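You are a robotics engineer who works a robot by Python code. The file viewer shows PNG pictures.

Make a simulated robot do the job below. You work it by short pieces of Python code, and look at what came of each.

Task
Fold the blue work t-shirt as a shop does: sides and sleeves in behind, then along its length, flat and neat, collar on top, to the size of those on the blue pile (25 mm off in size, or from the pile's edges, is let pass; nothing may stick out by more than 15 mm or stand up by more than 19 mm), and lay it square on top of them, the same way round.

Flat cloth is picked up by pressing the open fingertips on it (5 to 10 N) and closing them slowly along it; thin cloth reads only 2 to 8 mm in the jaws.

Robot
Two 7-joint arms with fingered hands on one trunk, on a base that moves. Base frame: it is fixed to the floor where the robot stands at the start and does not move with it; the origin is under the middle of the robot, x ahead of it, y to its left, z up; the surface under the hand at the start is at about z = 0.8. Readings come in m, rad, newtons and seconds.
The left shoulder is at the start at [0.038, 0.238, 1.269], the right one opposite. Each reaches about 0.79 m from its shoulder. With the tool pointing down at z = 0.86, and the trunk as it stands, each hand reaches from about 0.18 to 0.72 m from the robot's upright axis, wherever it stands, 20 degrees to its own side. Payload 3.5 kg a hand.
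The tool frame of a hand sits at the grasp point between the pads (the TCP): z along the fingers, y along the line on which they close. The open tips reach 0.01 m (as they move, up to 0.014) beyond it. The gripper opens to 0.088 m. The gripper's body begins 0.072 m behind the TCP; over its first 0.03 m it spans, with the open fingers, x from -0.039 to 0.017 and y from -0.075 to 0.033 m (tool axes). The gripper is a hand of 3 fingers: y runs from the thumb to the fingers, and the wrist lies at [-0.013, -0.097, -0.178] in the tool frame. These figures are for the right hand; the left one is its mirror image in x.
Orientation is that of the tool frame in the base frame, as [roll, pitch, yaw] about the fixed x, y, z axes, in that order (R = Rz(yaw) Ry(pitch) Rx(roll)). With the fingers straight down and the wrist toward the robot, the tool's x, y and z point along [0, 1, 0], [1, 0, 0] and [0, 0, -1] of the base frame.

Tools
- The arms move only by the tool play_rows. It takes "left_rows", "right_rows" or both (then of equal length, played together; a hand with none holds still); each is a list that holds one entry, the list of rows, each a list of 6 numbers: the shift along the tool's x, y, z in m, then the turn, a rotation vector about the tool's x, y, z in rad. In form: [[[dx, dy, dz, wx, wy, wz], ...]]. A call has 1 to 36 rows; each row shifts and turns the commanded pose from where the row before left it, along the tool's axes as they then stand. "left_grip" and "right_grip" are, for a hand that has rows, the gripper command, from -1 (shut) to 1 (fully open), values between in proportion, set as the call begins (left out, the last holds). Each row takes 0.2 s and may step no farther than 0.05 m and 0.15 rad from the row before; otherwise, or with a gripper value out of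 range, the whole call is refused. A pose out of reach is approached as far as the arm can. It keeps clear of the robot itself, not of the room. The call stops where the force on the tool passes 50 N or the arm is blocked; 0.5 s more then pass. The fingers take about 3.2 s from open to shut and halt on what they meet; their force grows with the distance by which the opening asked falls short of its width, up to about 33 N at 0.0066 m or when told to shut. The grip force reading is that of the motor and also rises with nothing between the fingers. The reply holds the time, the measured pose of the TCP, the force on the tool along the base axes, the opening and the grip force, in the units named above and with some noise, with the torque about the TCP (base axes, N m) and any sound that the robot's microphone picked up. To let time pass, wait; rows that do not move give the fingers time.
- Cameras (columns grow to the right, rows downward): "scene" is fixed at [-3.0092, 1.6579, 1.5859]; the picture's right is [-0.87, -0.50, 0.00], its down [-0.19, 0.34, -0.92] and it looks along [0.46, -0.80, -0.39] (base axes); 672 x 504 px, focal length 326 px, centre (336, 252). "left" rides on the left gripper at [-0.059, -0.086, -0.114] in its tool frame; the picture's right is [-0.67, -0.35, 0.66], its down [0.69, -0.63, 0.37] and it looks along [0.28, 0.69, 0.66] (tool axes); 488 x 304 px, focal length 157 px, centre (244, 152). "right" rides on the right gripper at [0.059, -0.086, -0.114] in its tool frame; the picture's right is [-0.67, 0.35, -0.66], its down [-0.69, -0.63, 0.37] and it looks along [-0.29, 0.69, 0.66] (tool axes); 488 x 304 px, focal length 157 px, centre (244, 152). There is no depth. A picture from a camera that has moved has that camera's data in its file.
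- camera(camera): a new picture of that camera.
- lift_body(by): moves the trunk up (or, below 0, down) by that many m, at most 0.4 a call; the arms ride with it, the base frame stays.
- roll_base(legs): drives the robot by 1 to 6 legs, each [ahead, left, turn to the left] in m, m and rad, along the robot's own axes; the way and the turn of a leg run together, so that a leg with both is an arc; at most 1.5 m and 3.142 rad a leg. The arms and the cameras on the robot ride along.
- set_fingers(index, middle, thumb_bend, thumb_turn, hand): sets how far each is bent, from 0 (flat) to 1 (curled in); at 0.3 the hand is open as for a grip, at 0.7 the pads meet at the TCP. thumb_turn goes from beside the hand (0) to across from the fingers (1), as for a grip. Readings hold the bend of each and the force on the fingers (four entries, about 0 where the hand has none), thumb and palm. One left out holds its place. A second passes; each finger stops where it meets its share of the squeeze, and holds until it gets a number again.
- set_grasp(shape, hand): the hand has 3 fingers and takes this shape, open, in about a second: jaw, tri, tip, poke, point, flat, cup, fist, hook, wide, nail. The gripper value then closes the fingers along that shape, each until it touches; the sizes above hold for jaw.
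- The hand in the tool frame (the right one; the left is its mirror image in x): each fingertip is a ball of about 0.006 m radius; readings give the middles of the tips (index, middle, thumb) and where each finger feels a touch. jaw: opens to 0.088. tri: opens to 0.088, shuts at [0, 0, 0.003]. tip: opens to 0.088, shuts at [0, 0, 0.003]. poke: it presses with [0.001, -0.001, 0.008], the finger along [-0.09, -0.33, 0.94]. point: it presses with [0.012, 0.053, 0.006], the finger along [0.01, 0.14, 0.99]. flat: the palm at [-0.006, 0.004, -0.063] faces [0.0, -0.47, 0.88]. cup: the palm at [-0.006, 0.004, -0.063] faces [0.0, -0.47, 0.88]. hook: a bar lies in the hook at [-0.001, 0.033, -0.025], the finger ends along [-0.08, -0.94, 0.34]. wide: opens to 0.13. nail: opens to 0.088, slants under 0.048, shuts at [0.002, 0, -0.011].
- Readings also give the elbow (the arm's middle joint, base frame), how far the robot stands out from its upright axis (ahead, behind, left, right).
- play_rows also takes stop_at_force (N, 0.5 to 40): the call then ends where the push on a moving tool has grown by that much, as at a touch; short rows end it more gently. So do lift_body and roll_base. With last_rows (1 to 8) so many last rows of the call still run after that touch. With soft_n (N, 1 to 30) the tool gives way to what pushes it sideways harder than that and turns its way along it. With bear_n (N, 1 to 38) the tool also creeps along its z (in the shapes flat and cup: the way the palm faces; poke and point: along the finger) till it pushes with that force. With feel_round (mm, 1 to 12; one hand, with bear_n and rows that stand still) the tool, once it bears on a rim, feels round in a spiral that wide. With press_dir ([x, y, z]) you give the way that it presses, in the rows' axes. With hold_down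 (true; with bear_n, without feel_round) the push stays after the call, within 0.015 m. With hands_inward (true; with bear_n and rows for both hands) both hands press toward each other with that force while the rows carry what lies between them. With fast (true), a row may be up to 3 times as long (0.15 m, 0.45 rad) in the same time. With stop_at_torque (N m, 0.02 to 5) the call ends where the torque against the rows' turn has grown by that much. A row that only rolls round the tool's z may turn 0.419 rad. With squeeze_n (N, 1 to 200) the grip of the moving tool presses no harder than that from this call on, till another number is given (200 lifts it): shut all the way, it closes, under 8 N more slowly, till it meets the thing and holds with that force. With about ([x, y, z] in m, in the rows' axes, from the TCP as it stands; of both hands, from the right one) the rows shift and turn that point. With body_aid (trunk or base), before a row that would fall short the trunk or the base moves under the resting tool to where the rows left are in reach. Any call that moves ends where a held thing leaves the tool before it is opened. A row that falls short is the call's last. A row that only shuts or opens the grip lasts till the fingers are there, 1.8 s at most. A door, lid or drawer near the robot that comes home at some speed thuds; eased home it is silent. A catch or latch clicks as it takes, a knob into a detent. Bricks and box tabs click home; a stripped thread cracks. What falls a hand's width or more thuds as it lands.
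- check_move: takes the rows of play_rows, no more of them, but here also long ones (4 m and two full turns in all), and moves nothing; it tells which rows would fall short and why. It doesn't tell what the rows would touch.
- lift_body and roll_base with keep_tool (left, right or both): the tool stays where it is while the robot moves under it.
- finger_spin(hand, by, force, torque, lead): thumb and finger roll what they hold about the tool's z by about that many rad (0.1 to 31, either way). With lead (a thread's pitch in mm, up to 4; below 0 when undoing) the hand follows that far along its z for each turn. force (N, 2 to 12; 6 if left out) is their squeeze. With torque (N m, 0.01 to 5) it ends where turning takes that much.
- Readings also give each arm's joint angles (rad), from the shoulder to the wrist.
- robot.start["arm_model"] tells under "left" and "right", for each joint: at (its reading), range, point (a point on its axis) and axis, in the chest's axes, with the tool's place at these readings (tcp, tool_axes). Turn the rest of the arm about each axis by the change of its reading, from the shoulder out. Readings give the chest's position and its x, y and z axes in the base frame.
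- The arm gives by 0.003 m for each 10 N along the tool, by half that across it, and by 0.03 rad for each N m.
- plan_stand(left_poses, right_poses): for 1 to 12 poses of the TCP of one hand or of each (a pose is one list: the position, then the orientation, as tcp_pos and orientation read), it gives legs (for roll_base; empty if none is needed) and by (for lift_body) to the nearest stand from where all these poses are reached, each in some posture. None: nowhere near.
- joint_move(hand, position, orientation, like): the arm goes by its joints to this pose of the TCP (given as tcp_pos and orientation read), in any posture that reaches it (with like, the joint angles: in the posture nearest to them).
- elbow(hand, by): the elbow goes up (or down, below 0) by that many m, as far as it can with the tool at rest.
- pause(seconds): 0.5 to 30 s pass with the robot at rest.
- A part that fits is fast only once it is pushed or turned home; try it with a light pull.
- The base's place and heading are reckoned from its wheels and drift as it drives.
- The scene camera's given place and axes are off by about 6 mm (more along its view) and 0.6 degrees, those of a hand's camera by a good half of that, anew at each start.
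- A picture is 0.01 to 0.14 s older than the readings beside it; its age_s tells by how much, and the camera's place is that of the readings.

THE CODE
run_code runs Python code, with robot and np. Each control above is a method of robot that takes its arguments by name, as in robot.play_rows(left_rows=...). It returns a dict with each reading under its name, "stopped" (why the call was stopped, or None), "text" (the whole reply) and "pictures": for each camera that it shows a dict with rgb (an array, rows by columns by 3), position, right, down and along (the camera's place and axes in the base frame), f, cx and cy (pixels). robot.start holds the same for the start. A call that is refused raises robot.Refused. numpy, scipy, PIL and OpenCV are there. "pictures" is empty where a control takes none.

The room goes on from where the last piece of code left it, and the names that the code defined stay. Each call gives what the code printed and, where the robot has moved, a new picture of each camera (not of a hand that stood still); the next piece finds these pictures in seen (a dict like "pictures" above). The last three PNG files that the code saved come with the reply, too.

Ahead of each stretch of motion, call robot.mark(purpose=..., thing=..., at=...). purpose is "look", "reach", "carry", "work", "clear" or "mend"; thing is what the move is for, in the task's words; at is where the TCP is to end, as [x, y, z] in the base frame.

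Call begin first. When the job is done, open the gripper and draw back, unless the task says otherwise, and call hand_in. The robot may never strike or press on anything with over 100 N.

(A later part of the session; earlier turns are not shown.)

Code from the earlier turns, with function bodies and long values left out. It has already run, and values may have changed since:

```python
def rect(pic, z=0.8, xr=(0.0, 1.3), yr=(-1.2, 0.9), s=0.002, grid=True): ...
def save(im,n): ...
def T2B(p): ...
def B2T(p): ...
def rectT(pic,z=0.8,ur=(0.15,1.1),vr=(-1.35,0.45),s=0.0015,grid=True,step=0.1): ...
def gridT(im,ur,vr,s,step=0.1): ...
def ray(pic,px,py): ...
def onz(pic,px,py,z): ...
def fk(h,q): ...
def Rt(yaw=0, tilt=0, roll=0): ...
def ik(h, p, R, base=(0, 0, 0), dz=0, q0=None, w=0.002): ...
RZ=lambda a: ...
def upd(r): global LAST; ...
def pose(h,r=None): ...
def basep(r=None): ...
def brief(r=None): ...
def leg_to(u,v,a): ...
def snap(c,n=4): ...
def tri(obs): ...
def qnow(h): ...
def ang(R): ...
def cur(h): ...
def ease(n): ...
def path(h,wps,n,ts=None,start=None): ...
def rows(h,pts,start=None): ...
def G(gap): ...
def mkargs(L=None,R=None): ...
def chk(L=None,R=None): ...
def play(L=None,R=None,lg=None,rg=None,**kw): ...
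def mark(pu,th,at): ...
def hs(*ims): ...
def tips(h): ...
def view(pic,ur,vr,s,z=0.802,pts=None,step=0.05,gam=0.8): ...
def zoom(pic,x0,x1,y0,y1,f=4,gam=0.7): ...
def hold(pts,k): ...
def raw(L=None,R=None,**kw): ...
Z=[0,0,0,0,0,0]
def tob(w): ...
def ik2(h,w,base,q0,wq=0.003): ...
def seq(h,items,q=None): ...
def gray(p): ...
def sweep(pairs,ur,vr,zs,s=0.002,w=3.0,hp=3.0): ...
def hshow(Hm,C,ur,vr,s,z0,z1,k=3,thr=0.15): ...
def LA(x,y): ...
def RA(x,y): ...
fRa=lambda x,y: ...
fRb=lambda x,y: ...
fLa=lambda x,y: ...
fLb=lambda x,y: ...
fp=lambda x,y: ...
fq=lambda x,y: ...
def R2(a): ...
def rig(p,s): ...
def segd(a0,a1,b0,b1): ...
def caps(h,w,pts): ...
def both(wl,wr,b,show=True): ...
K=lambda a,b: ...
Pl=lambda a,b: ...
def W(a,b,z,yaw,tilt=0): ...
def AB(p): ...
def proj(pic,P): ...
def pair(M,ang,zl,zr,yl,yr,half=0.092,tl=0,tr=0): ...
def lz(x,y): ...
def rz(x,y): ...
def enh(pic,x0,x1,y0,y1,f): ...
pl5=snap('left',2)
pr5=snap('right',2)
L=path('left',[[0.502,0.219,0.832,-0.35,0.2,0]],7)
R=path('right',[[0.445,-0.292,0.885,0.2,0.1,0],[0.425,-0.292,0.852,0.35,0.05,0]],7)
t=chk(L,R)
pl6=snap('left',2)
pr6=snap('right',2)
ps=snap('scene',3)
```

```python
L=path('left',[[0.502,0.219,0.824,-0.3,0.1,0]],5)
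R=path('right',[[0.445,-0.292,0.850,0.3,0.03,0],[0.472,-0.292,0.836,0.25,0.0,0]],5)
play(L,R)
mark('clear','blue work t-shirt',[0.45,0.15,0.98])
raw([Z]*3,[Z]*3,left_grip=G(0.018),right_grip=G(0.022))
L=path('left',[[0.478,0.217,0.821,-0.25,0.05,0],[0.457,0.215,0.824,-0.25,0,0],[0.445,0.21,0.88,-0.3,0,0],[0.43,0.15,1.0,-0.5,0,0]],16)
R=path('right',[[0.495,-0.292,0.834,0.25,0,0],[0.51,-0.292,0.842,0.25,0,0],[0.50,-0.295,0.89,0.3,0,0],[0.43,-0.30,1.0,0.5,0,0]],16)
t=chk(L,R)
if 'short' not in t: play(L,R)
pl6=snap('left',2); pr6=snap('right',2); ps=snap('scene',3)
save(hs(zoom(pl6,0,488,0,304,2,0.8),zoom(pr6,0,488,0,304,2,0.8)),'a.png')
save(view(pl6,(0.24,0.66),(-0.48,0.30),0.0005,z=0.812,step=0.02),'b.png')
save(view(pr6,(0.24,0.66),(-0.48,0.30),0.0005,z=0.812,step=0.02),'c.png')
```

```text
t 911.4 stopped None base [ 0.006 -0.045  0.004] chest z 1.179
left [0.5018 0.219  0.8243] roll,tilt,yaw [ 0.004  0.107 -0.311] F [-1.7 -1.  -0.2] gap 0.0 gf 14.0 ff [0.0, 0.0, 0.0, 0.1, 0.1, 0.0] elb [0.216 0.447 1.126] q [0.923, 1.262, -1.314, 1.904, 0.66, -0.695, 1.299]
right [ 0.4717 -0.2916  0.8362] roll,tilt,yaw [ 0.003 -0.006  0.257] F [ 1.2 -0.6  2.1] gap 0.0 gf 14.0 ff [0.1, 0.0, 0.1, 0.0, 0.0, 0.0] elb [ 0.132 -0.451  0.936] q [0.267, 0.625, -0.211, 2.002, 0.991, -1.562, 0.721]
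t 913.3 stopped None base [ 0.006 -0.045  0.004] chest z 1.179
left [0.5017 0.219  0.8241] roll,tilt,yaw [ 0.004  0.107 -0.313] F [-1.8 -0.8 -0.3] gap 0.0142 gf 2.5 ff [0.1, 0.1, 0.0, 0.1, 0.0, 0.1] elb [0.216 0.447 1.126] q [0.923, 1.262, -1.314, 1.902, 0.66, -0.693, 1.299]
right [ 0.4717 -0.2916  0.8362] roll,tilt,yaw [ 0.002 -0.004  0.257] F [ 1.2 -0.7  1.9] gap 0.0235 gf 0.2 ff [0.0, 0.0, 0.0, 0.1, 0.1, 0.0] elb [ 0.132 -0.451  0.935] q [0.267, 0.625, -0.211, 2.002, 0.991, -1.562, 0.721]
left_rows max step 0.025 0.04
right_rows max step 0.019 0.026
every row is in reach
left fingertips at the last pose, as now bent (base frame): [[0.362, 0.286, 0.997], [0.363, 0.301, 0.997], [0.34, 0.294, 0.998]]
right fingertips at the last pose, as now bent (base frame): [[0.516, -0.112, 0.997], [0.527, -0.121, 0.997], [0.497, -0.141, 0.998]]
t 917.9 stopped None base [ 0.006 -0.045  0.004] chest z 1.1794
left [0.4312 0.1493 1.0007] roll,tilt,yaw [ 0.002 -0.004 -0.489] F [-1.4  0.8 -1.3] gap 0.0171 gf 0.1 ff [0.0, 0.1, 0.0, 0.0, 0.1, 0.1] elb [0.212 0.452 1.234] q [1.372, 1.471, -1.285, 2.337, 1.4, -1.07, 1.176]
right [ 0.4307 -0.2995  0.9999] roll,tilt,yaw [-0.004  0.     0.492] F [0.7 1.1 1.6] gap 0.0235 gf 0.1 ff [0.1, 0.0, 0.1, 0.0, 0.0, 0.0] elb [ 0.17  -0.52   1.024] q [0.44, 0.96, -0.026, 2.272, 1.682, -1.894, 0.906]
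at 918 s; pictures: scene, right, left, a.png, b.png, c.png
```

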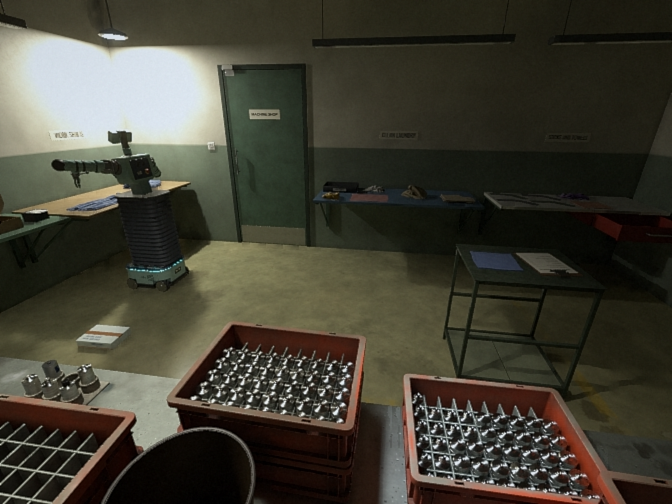

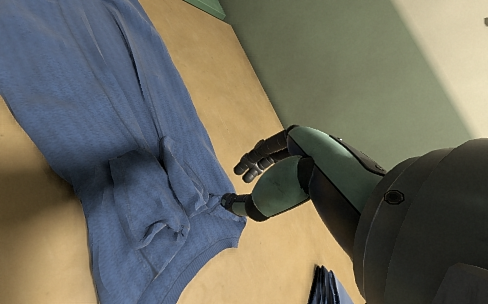

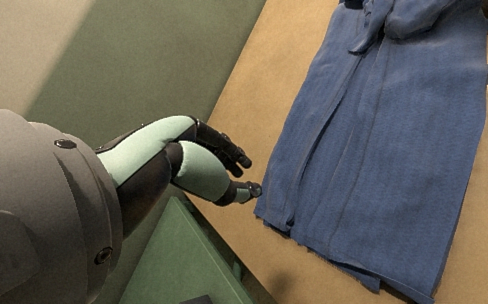

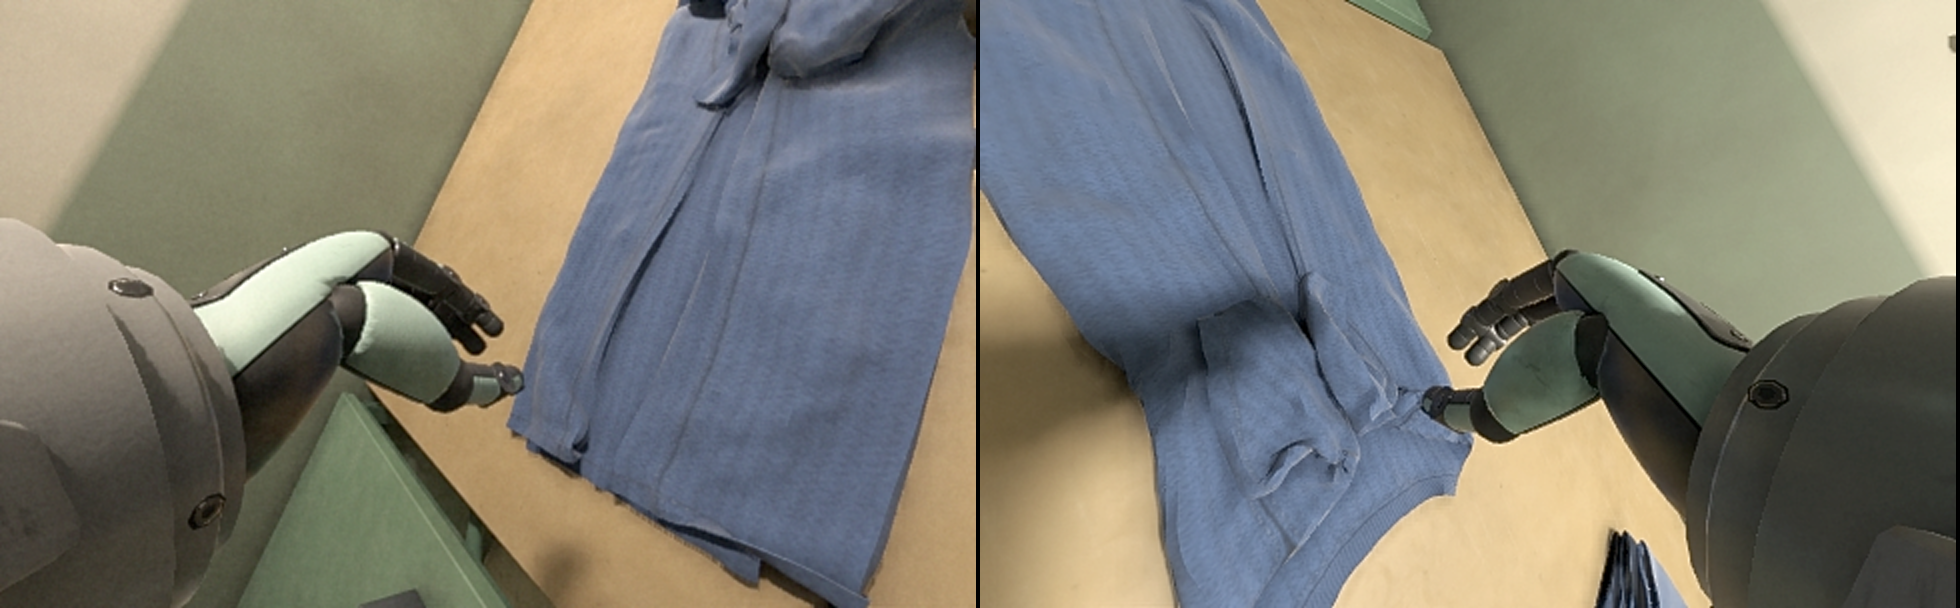

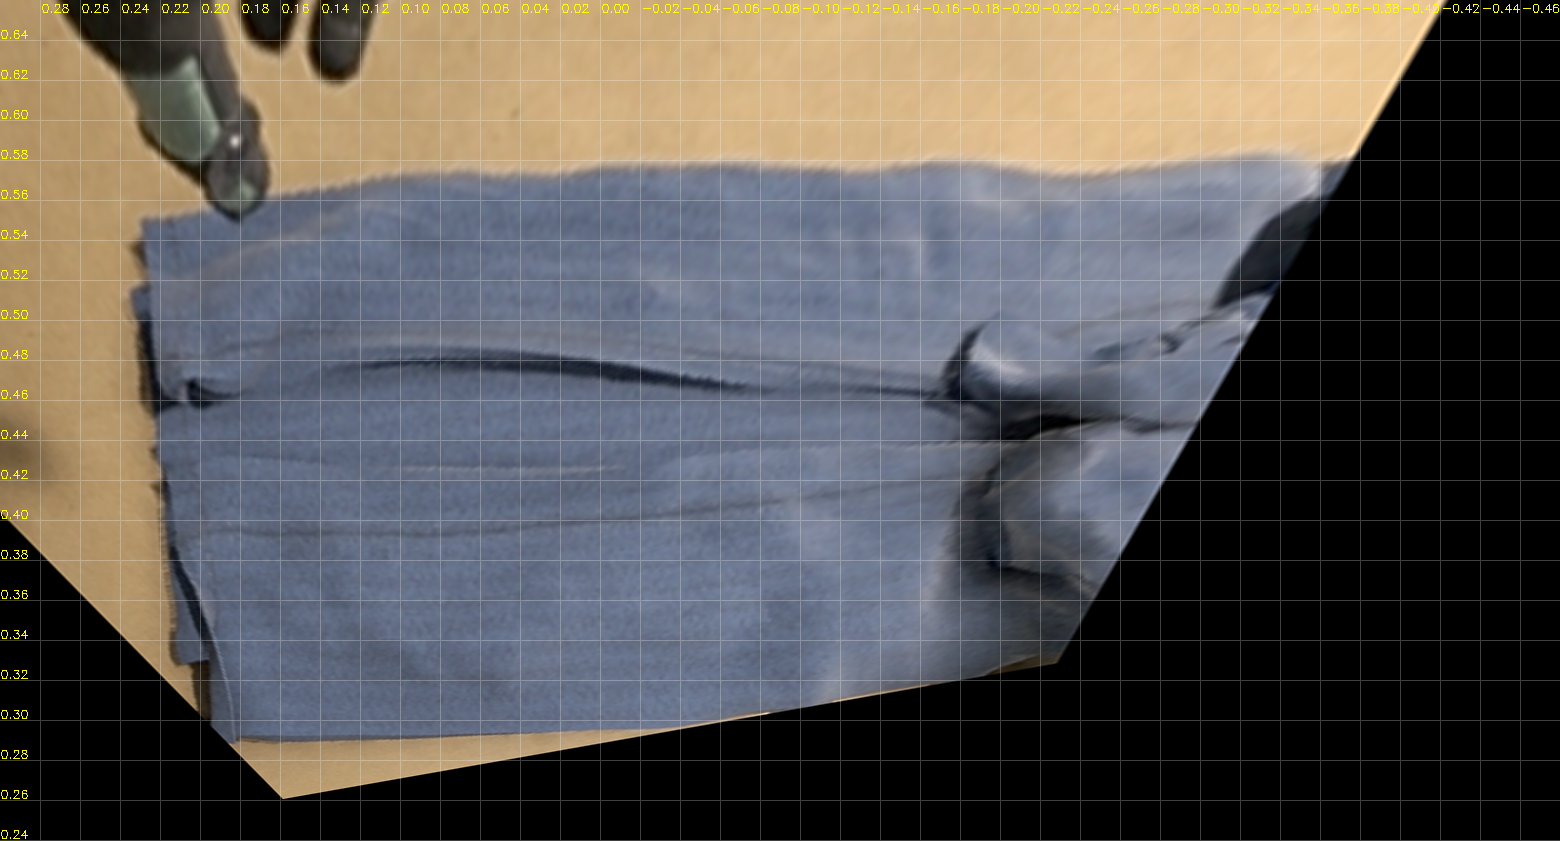

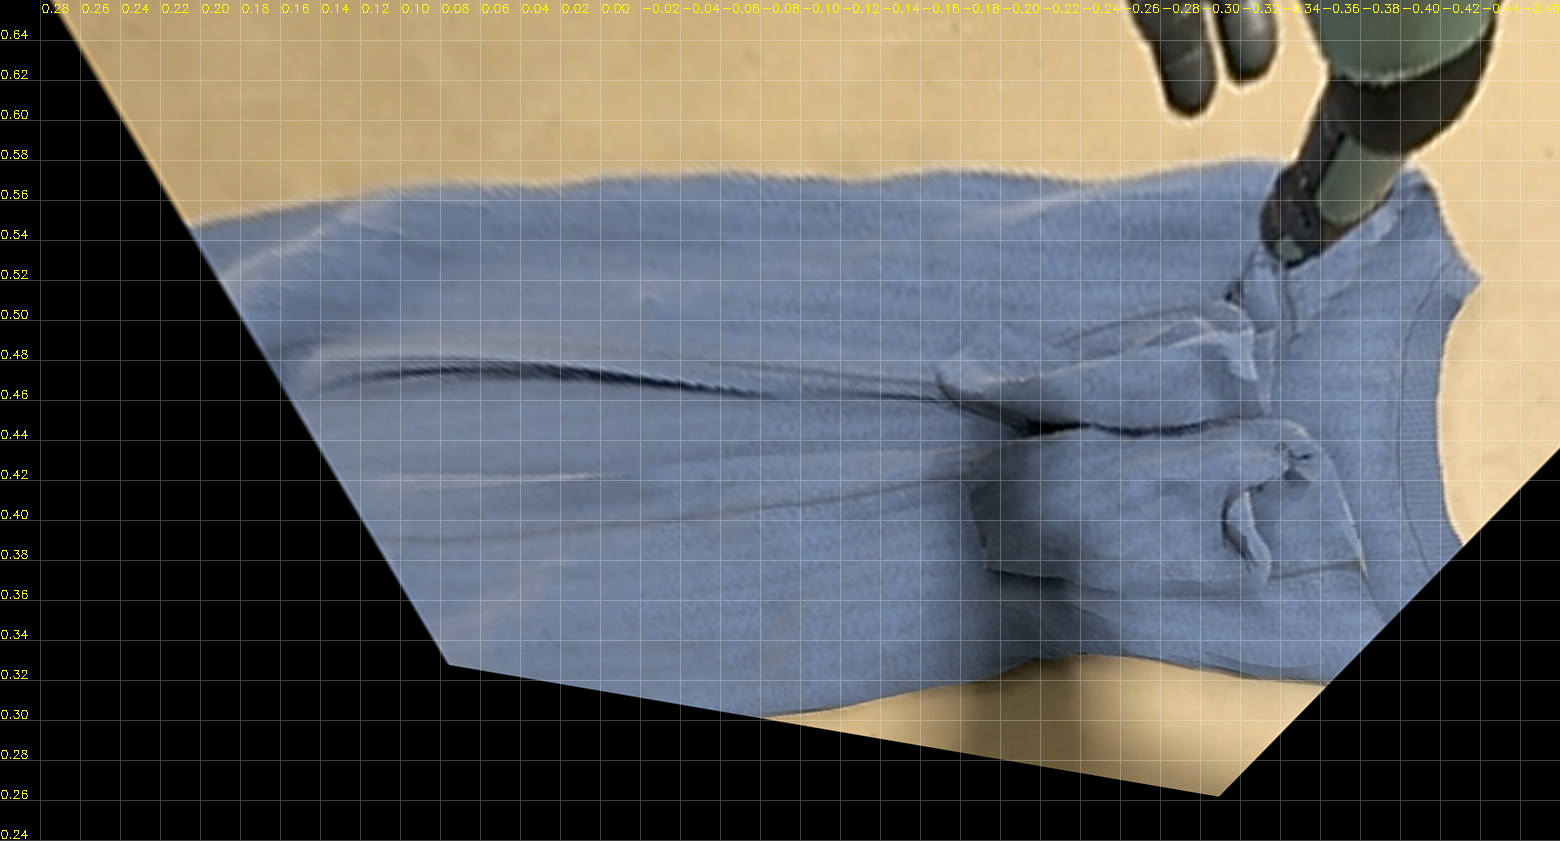

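```python
mark('reach','sleeves of the blue work t-shirt',[0.45,-0.33,0.93])
L=path('left',[[0.39,-0.04,0.95,-0.5,0,0]],6)
R=path('right',[[0.45,-0.345,0.955,0.5,0,0]],6)
t=chk(L,R)
if 'short' not in t: play(L,R,lg=0.024,rg=0.024)
pl7=snap('left',2); pr7=snap('right',2)
ur,vr=(0.27,0.62),(-0.46,-0.06)
Hm,C=sweep([(pr6,pr7)],ur,vr,np.arange(0.80,0.856,0.001),s=0.001,w=4)[:2]
save(hshow(Hm,C,ur,vr,0.001,0.8,0.85,k=4),'a.png')
save(hs(view(pl7,ur,vr,0.00042,z=0.815,step=0.02),view(pr7,ur,vr,0.00042,z=0.815,step=0.02)),'b.png')
save(hs(zoom(pl7,0,488,0,304,2,0.8),zoom(pr7,0,488,0,304,2,0.8)),'c.png')
```

```text
left_rows max step 0.044 0.003
right_rows max step 0.015 0.002
every row is in reach
left fingertips at the last pose, as now bent (base frame): [[0.392, 0.094, 0.947], [0.394, 0.108, 0.948], [0.362, 0.103, 0.948]]
right fingertips at the last pose, as now bent (base frame): [[0.55, -0.147, 0.952], [0.561, -0.156, 0.952], [0.531, -0.177, 0.953]]
t 920.1 stopped None base [ 0.006 -0.045  0.004] chest z 1.1791
left [ 0.3898 -0.0398  0.9507] roll,tilt,yaw [-0.011 -0.    -0.504] F [-0.8  0.5 -0.2] gap 0.022 gf 0.1 ff [0.1, 0.1, 0.1, 0.0, 0.1, 0.0] elb [0.347 0.303 1.166] q [1.456, 0.761, -1.398, 2.265, 1.215, -1.562, 1.885]
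right [ 0.4508 -0.3446  0.9546] roll,tilt,yaw [ 0.002 -0.002  0.501] F [ 0.6 -1.4  1.4] gap 0.0246 gf 0.1 ff [0.0, 0.1, 0.0, 0.0, 0.0, 0.0] elb [ 0.144 -0.508  0.992] q [0.319, 0.862, 0.066, 2.119, 1.597, -1.806, 0.6]
at 920 s; pictures: scene, right, left, a.png, b.png, c.png
```

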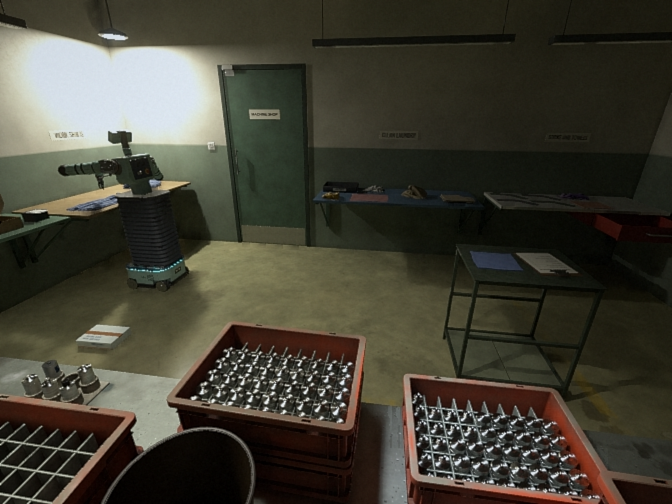

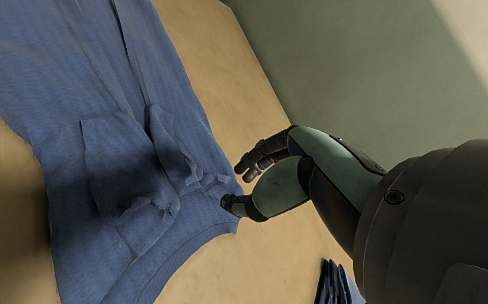

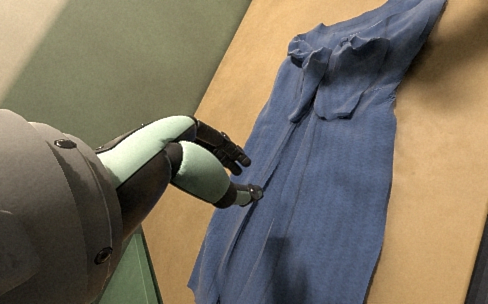

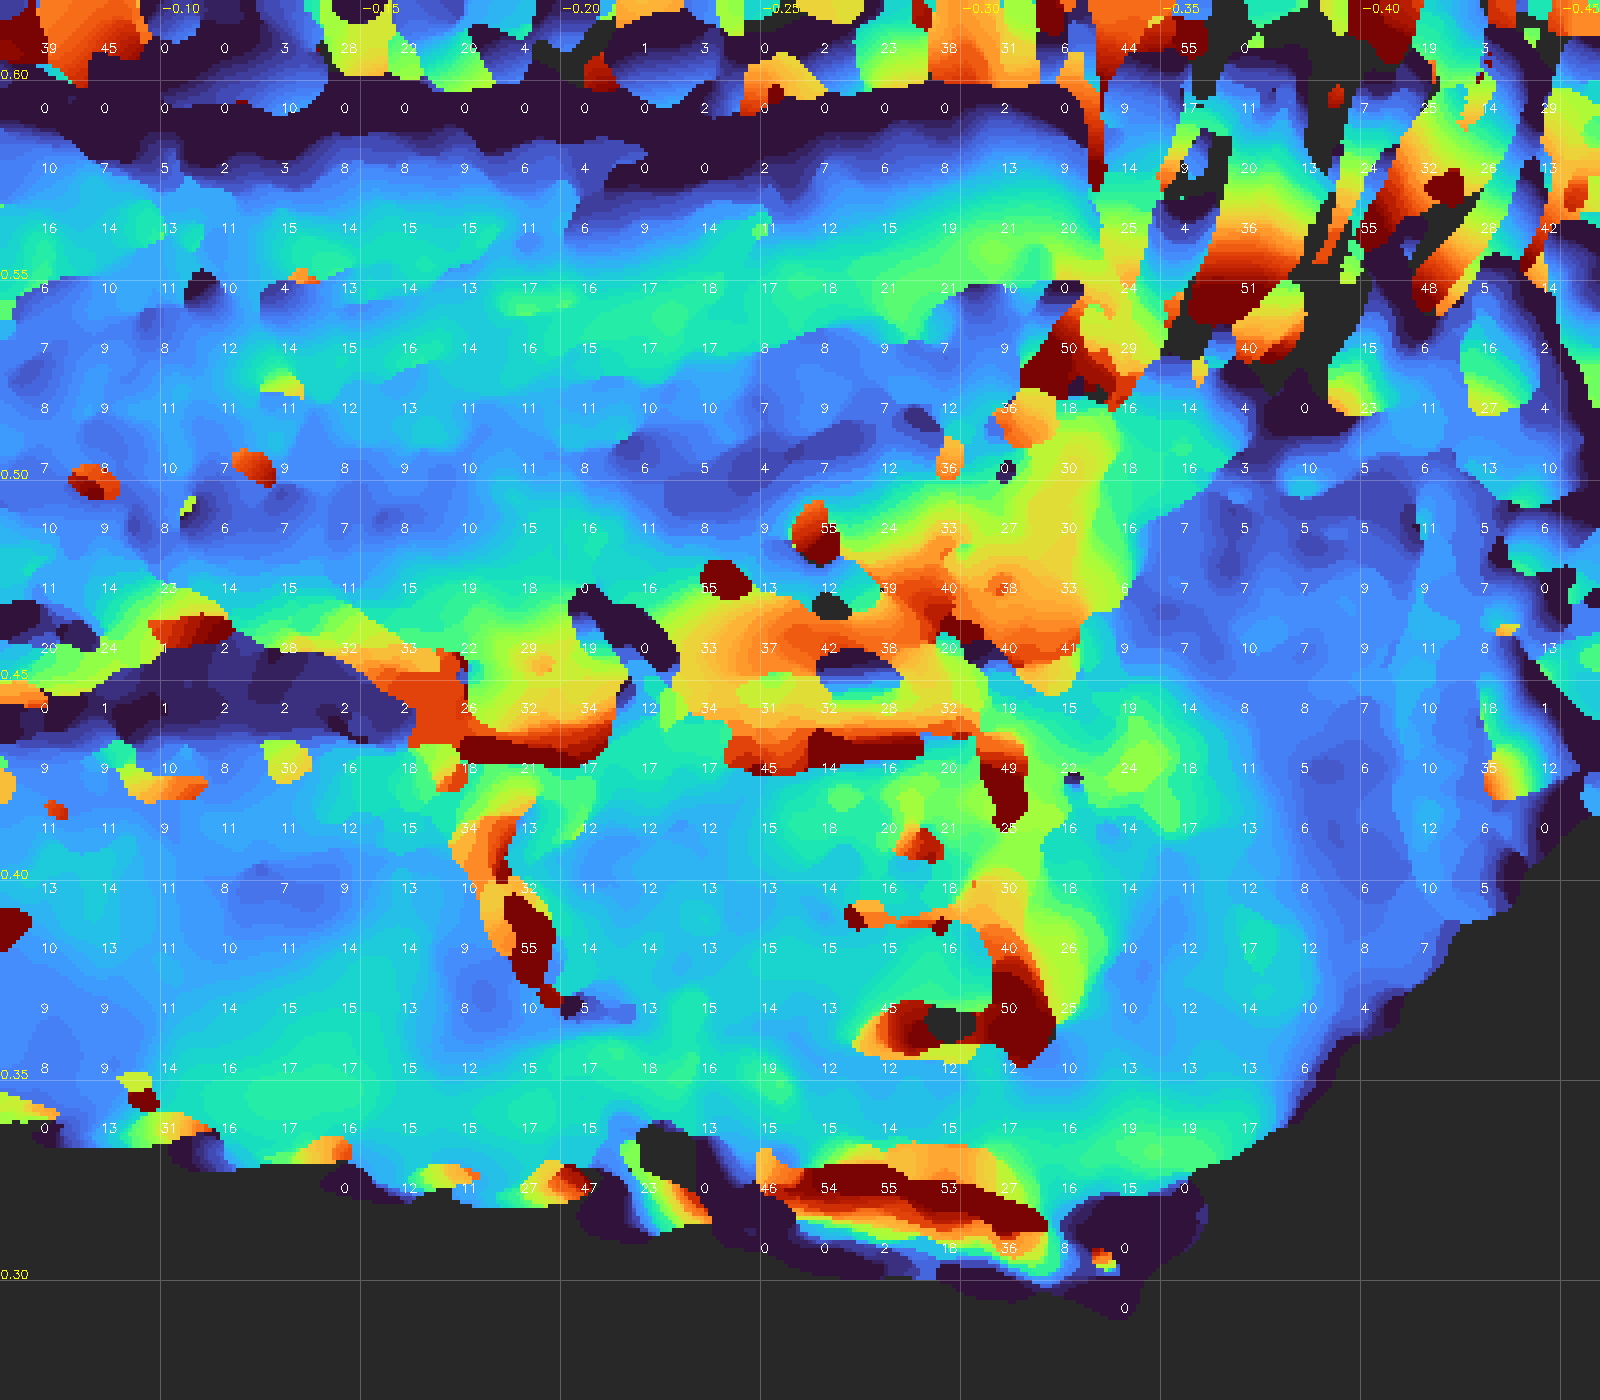

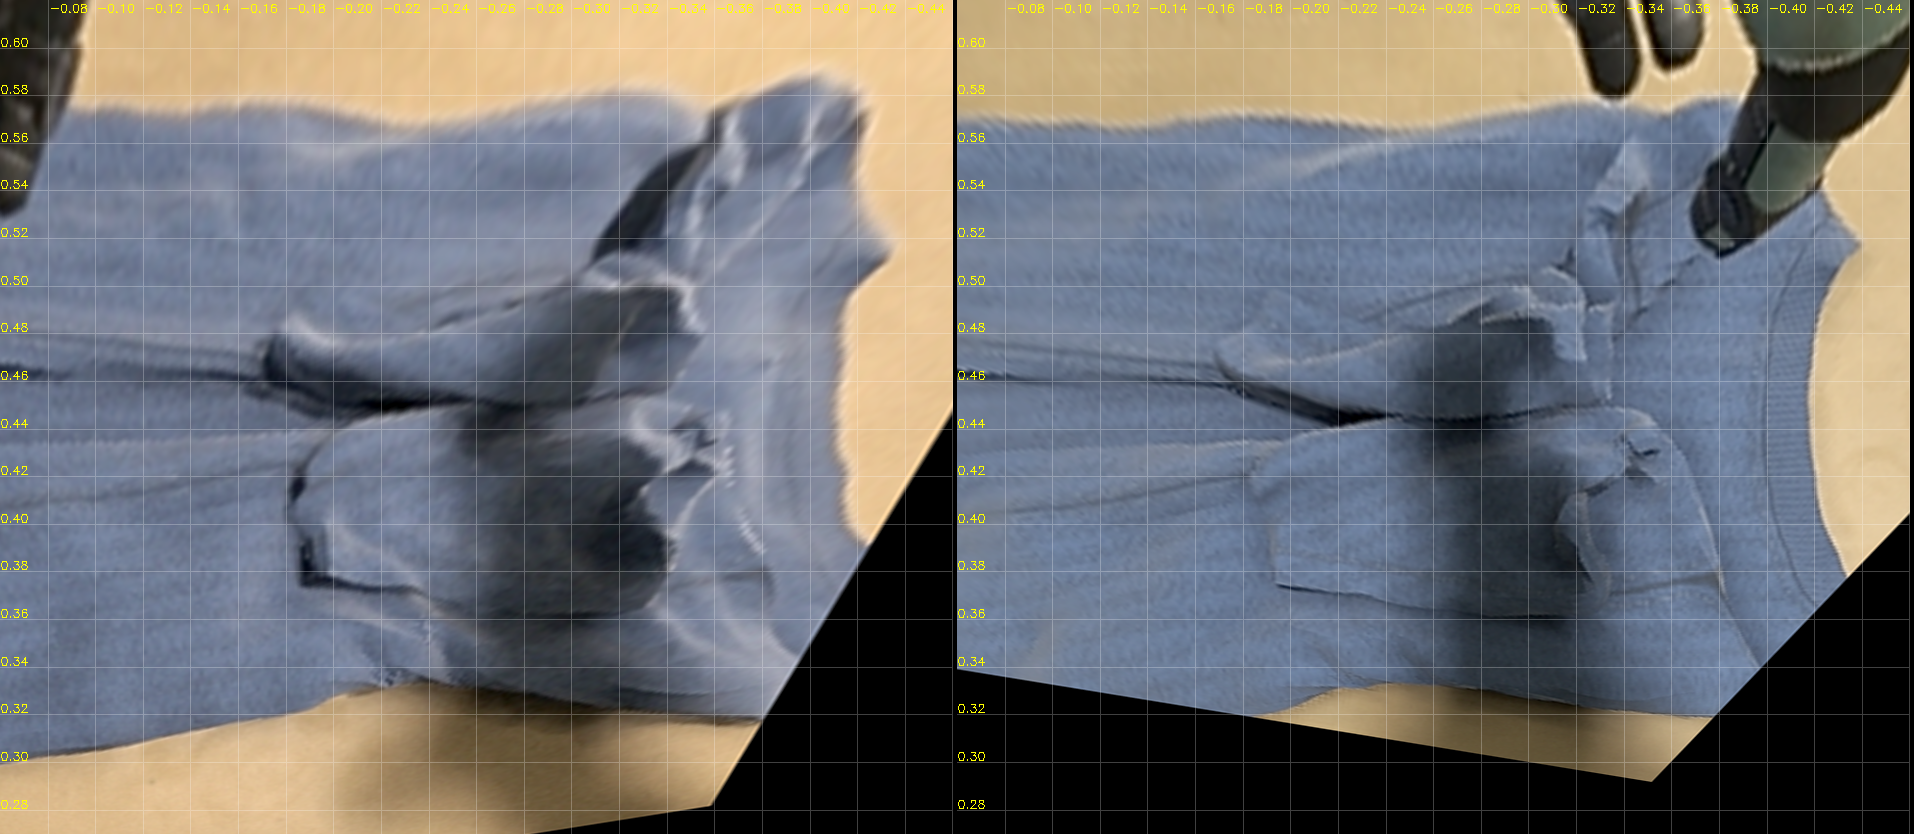

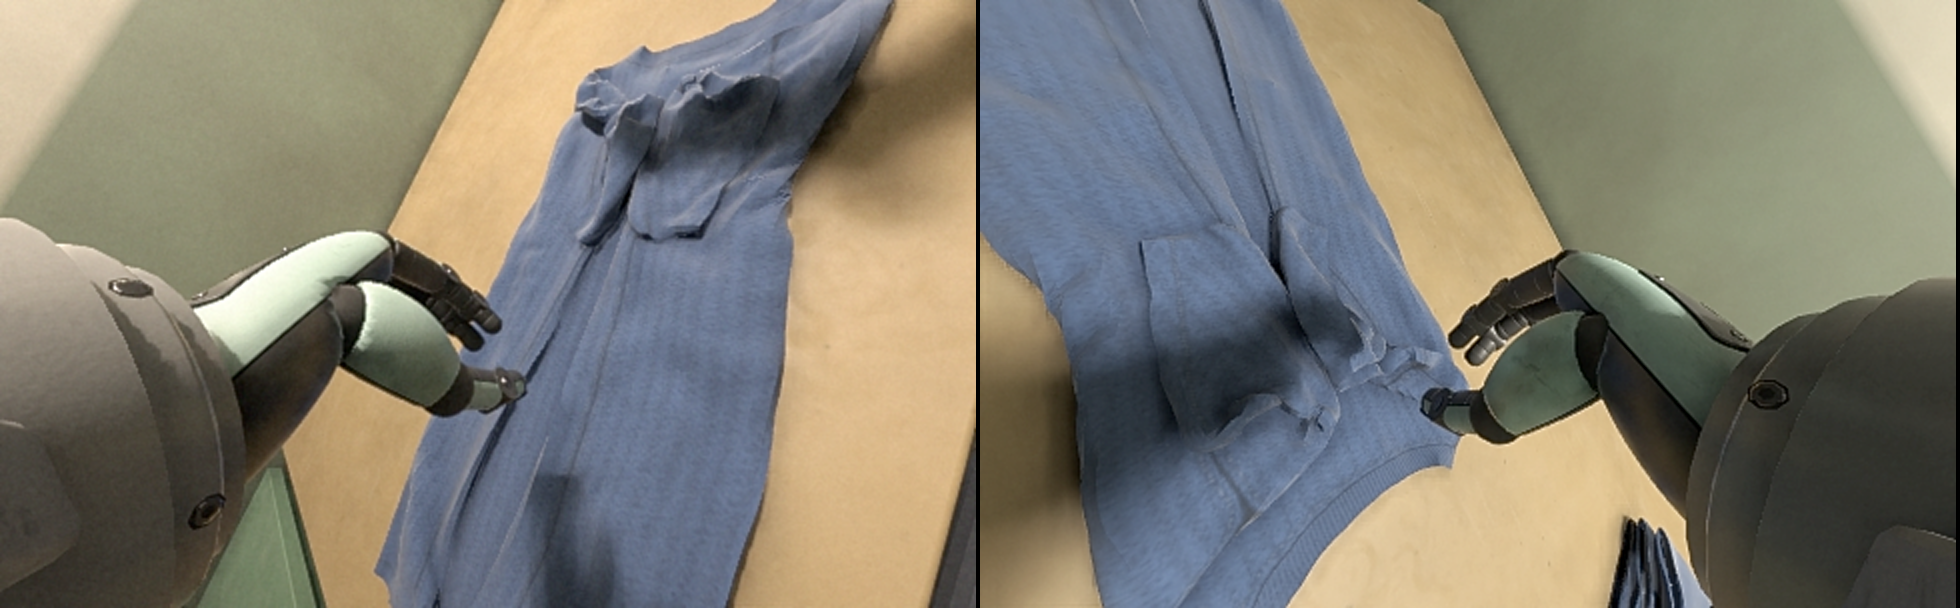

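```python
save(hs(enh(pr7,120,250,90,250,7),enh(pl7,270,400,10,140,8)),'a.png')
save(hs(zoom(pr7,140,240,120,230,9,0.6),zoom(pr6,140,240,130,240,9,0.6)),'b.png')
```

```text
at 920 s; pictures: a.png, b.png
```

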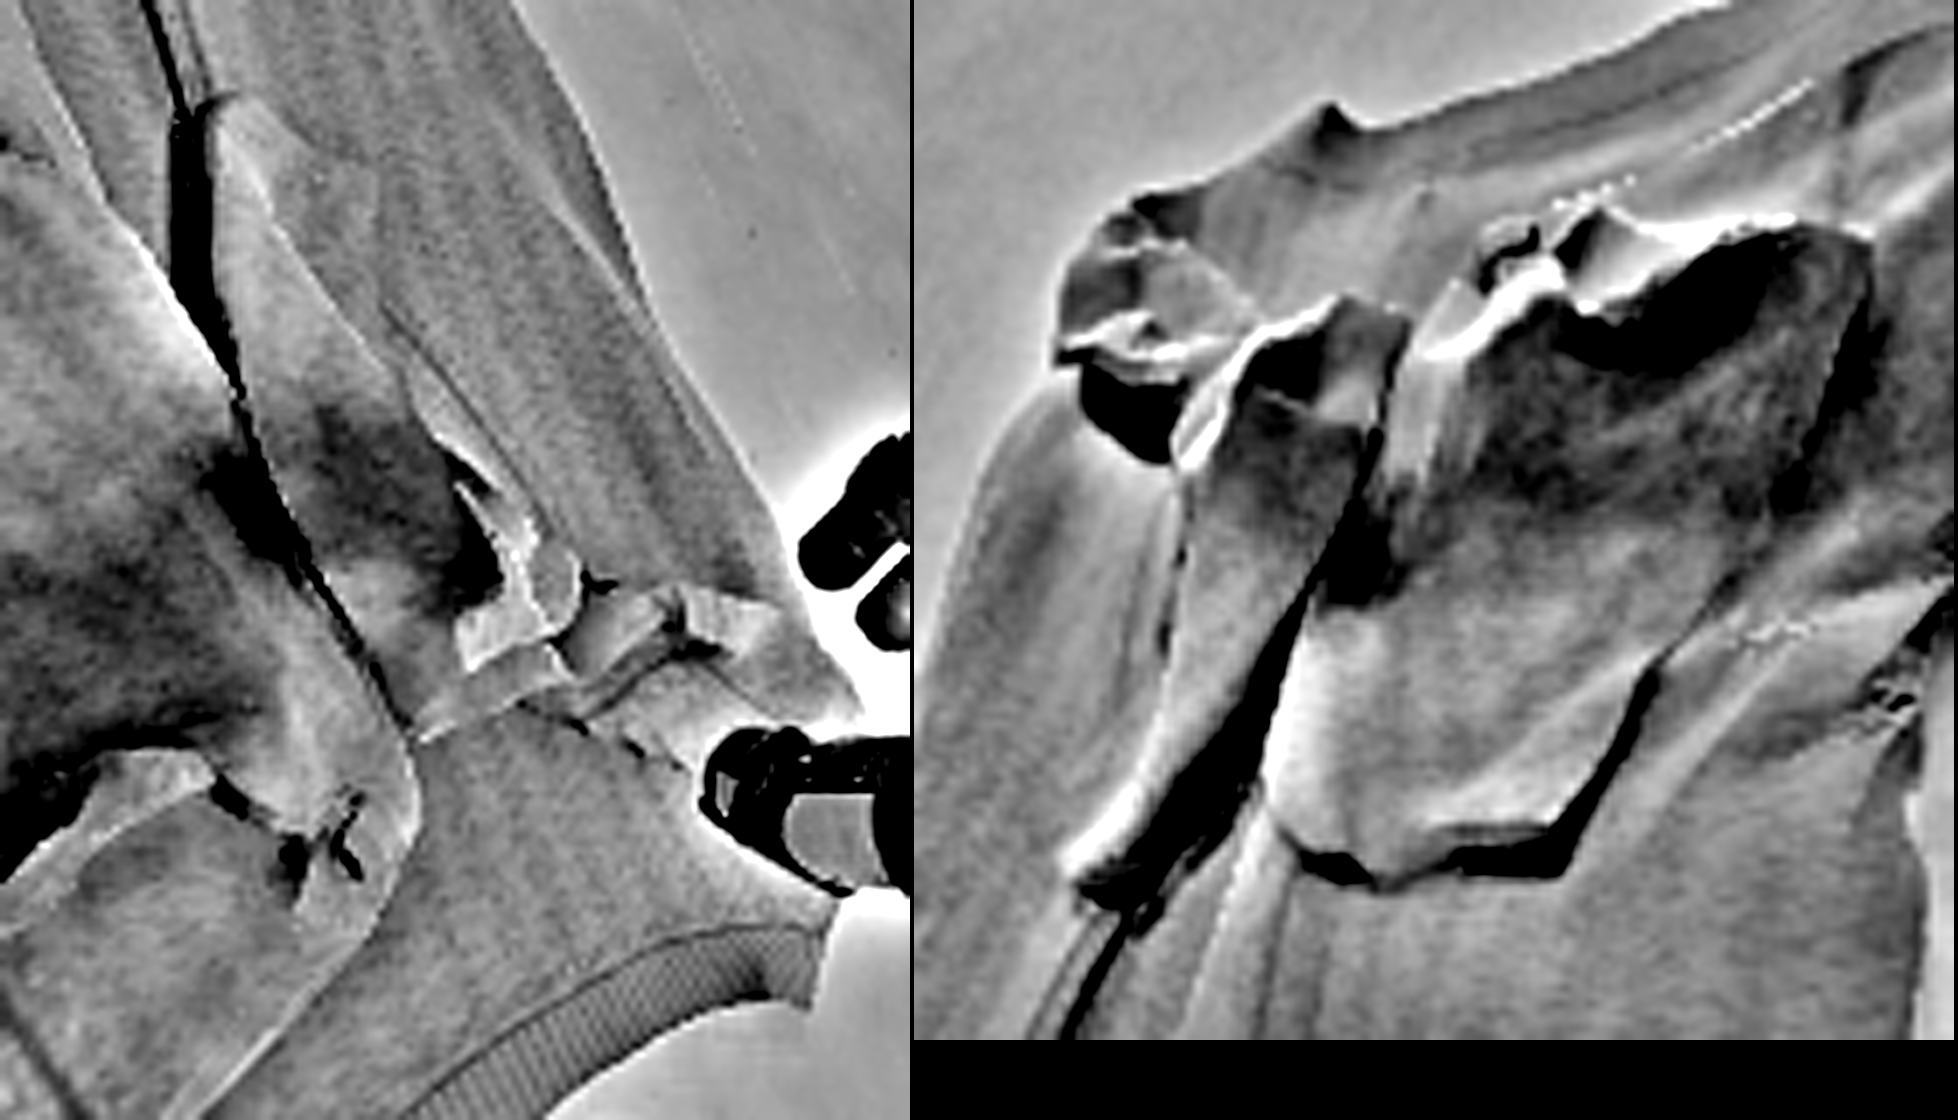

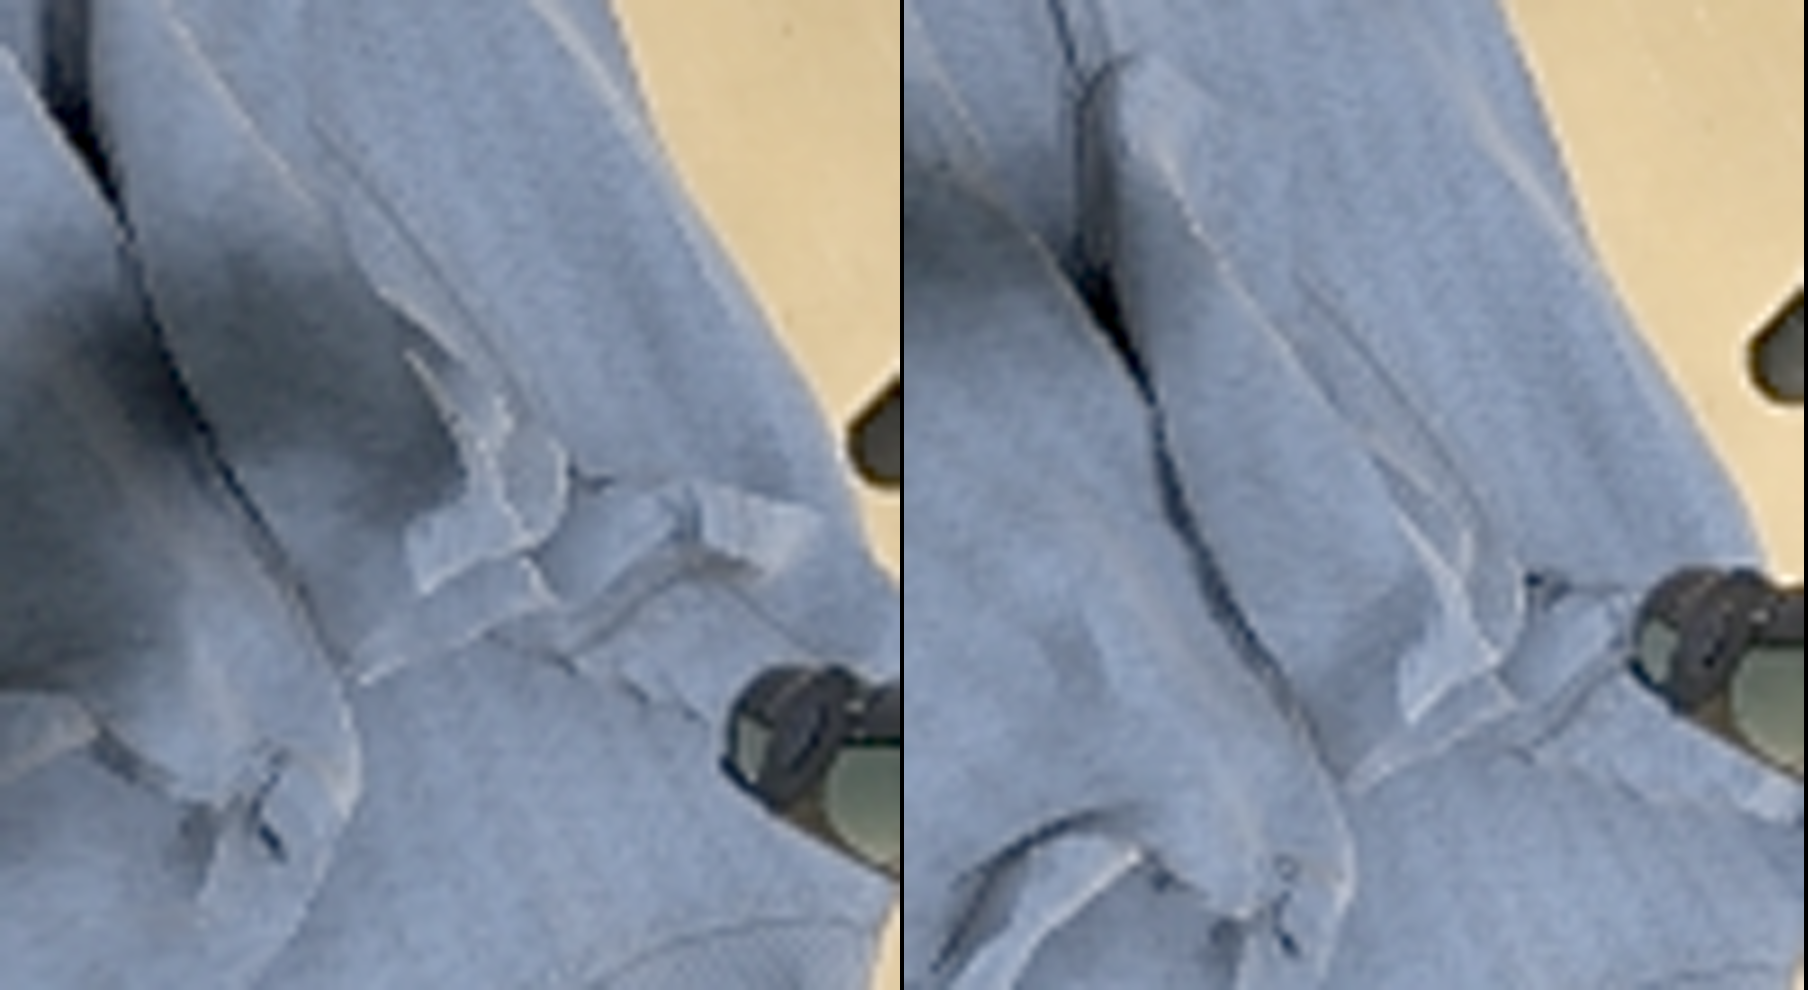

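```python
mark('work','far sleeve of the blue work t-shirt',[0.535,-0.40,0.824])
R=path('right',[[0.52,-0.30,0.89,0.3,0,0],[0.536,-0.285,0.84,0.2,0,0],[0.536,-0.295,0.8225,0.2,0,0],[0.533,-0.335,0.8215,0.2,0,0],[0.530,-0.375,0.8215,0.2,0,0],[0.528,-0.405,0.826,0.2,0,0],[0.52,-0.40,0.88,0.45,0,0]],24)
t=chk(None,R)
if 'short' not in t: play(None,R,rg=0.022)
pl7=snap('left',2); pr7=snap('right',2)
ur,vr=(0.27,0.62),(-0.46,-0.06)
save(hs(view(pl7,ur,vr,0.00042,z=0.815,step=0.02),view(pr7,ur,vr,0.00042,z=0.815,step=0.02)),'b.png')
save(hs(zoom(pl7,260,420,10,140,6,0.7),zoom(pr7,0,488,0,304,2,0.8)),'c.png')
```

```text
right_rows max step 0.025 0.05
every row is in reach
right fingertips at the last pose, as now bent (base frame): [[0.636, -0.173, 0.877], [0.646, -0.184, 0.877], [0.615, -0.204, 0.878]]
t 925.4 stopped None base [ 0.006 -0.045  0.004] chest z 1.179
left [ 0.3898 -0.0398  0.9507] roll,tilt,yaw [-0.011 -0.    -0.504] F [-0.6  0.2 -0.6] gap 0.022 gf 0.1 ff [0.0, 0.0, 0.0, 0.0, 0.0, 0.1] elb [0.347 0.303 1.166] q [1.456, 0.761, -1.398, 2.267, 1.215, -1.564, 1.885]
right [ 0.5205 -0.3999  0.8801] roll,tilt,yaw [-0.     0.002  0.454] F [ 0.4 -0.8  2. ] gap 0.0223 gf 0.1 ff [0.0, 0.1, 0.0, 0.1, 0.0, 0.0] elb [ 0.161 -0.497  0.988] q [0.38, 0.829, -0.028, 1.698, 1.436, -1.491, 0.218]
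at 925 s; pictures: scene, right, b.png, c.png
```

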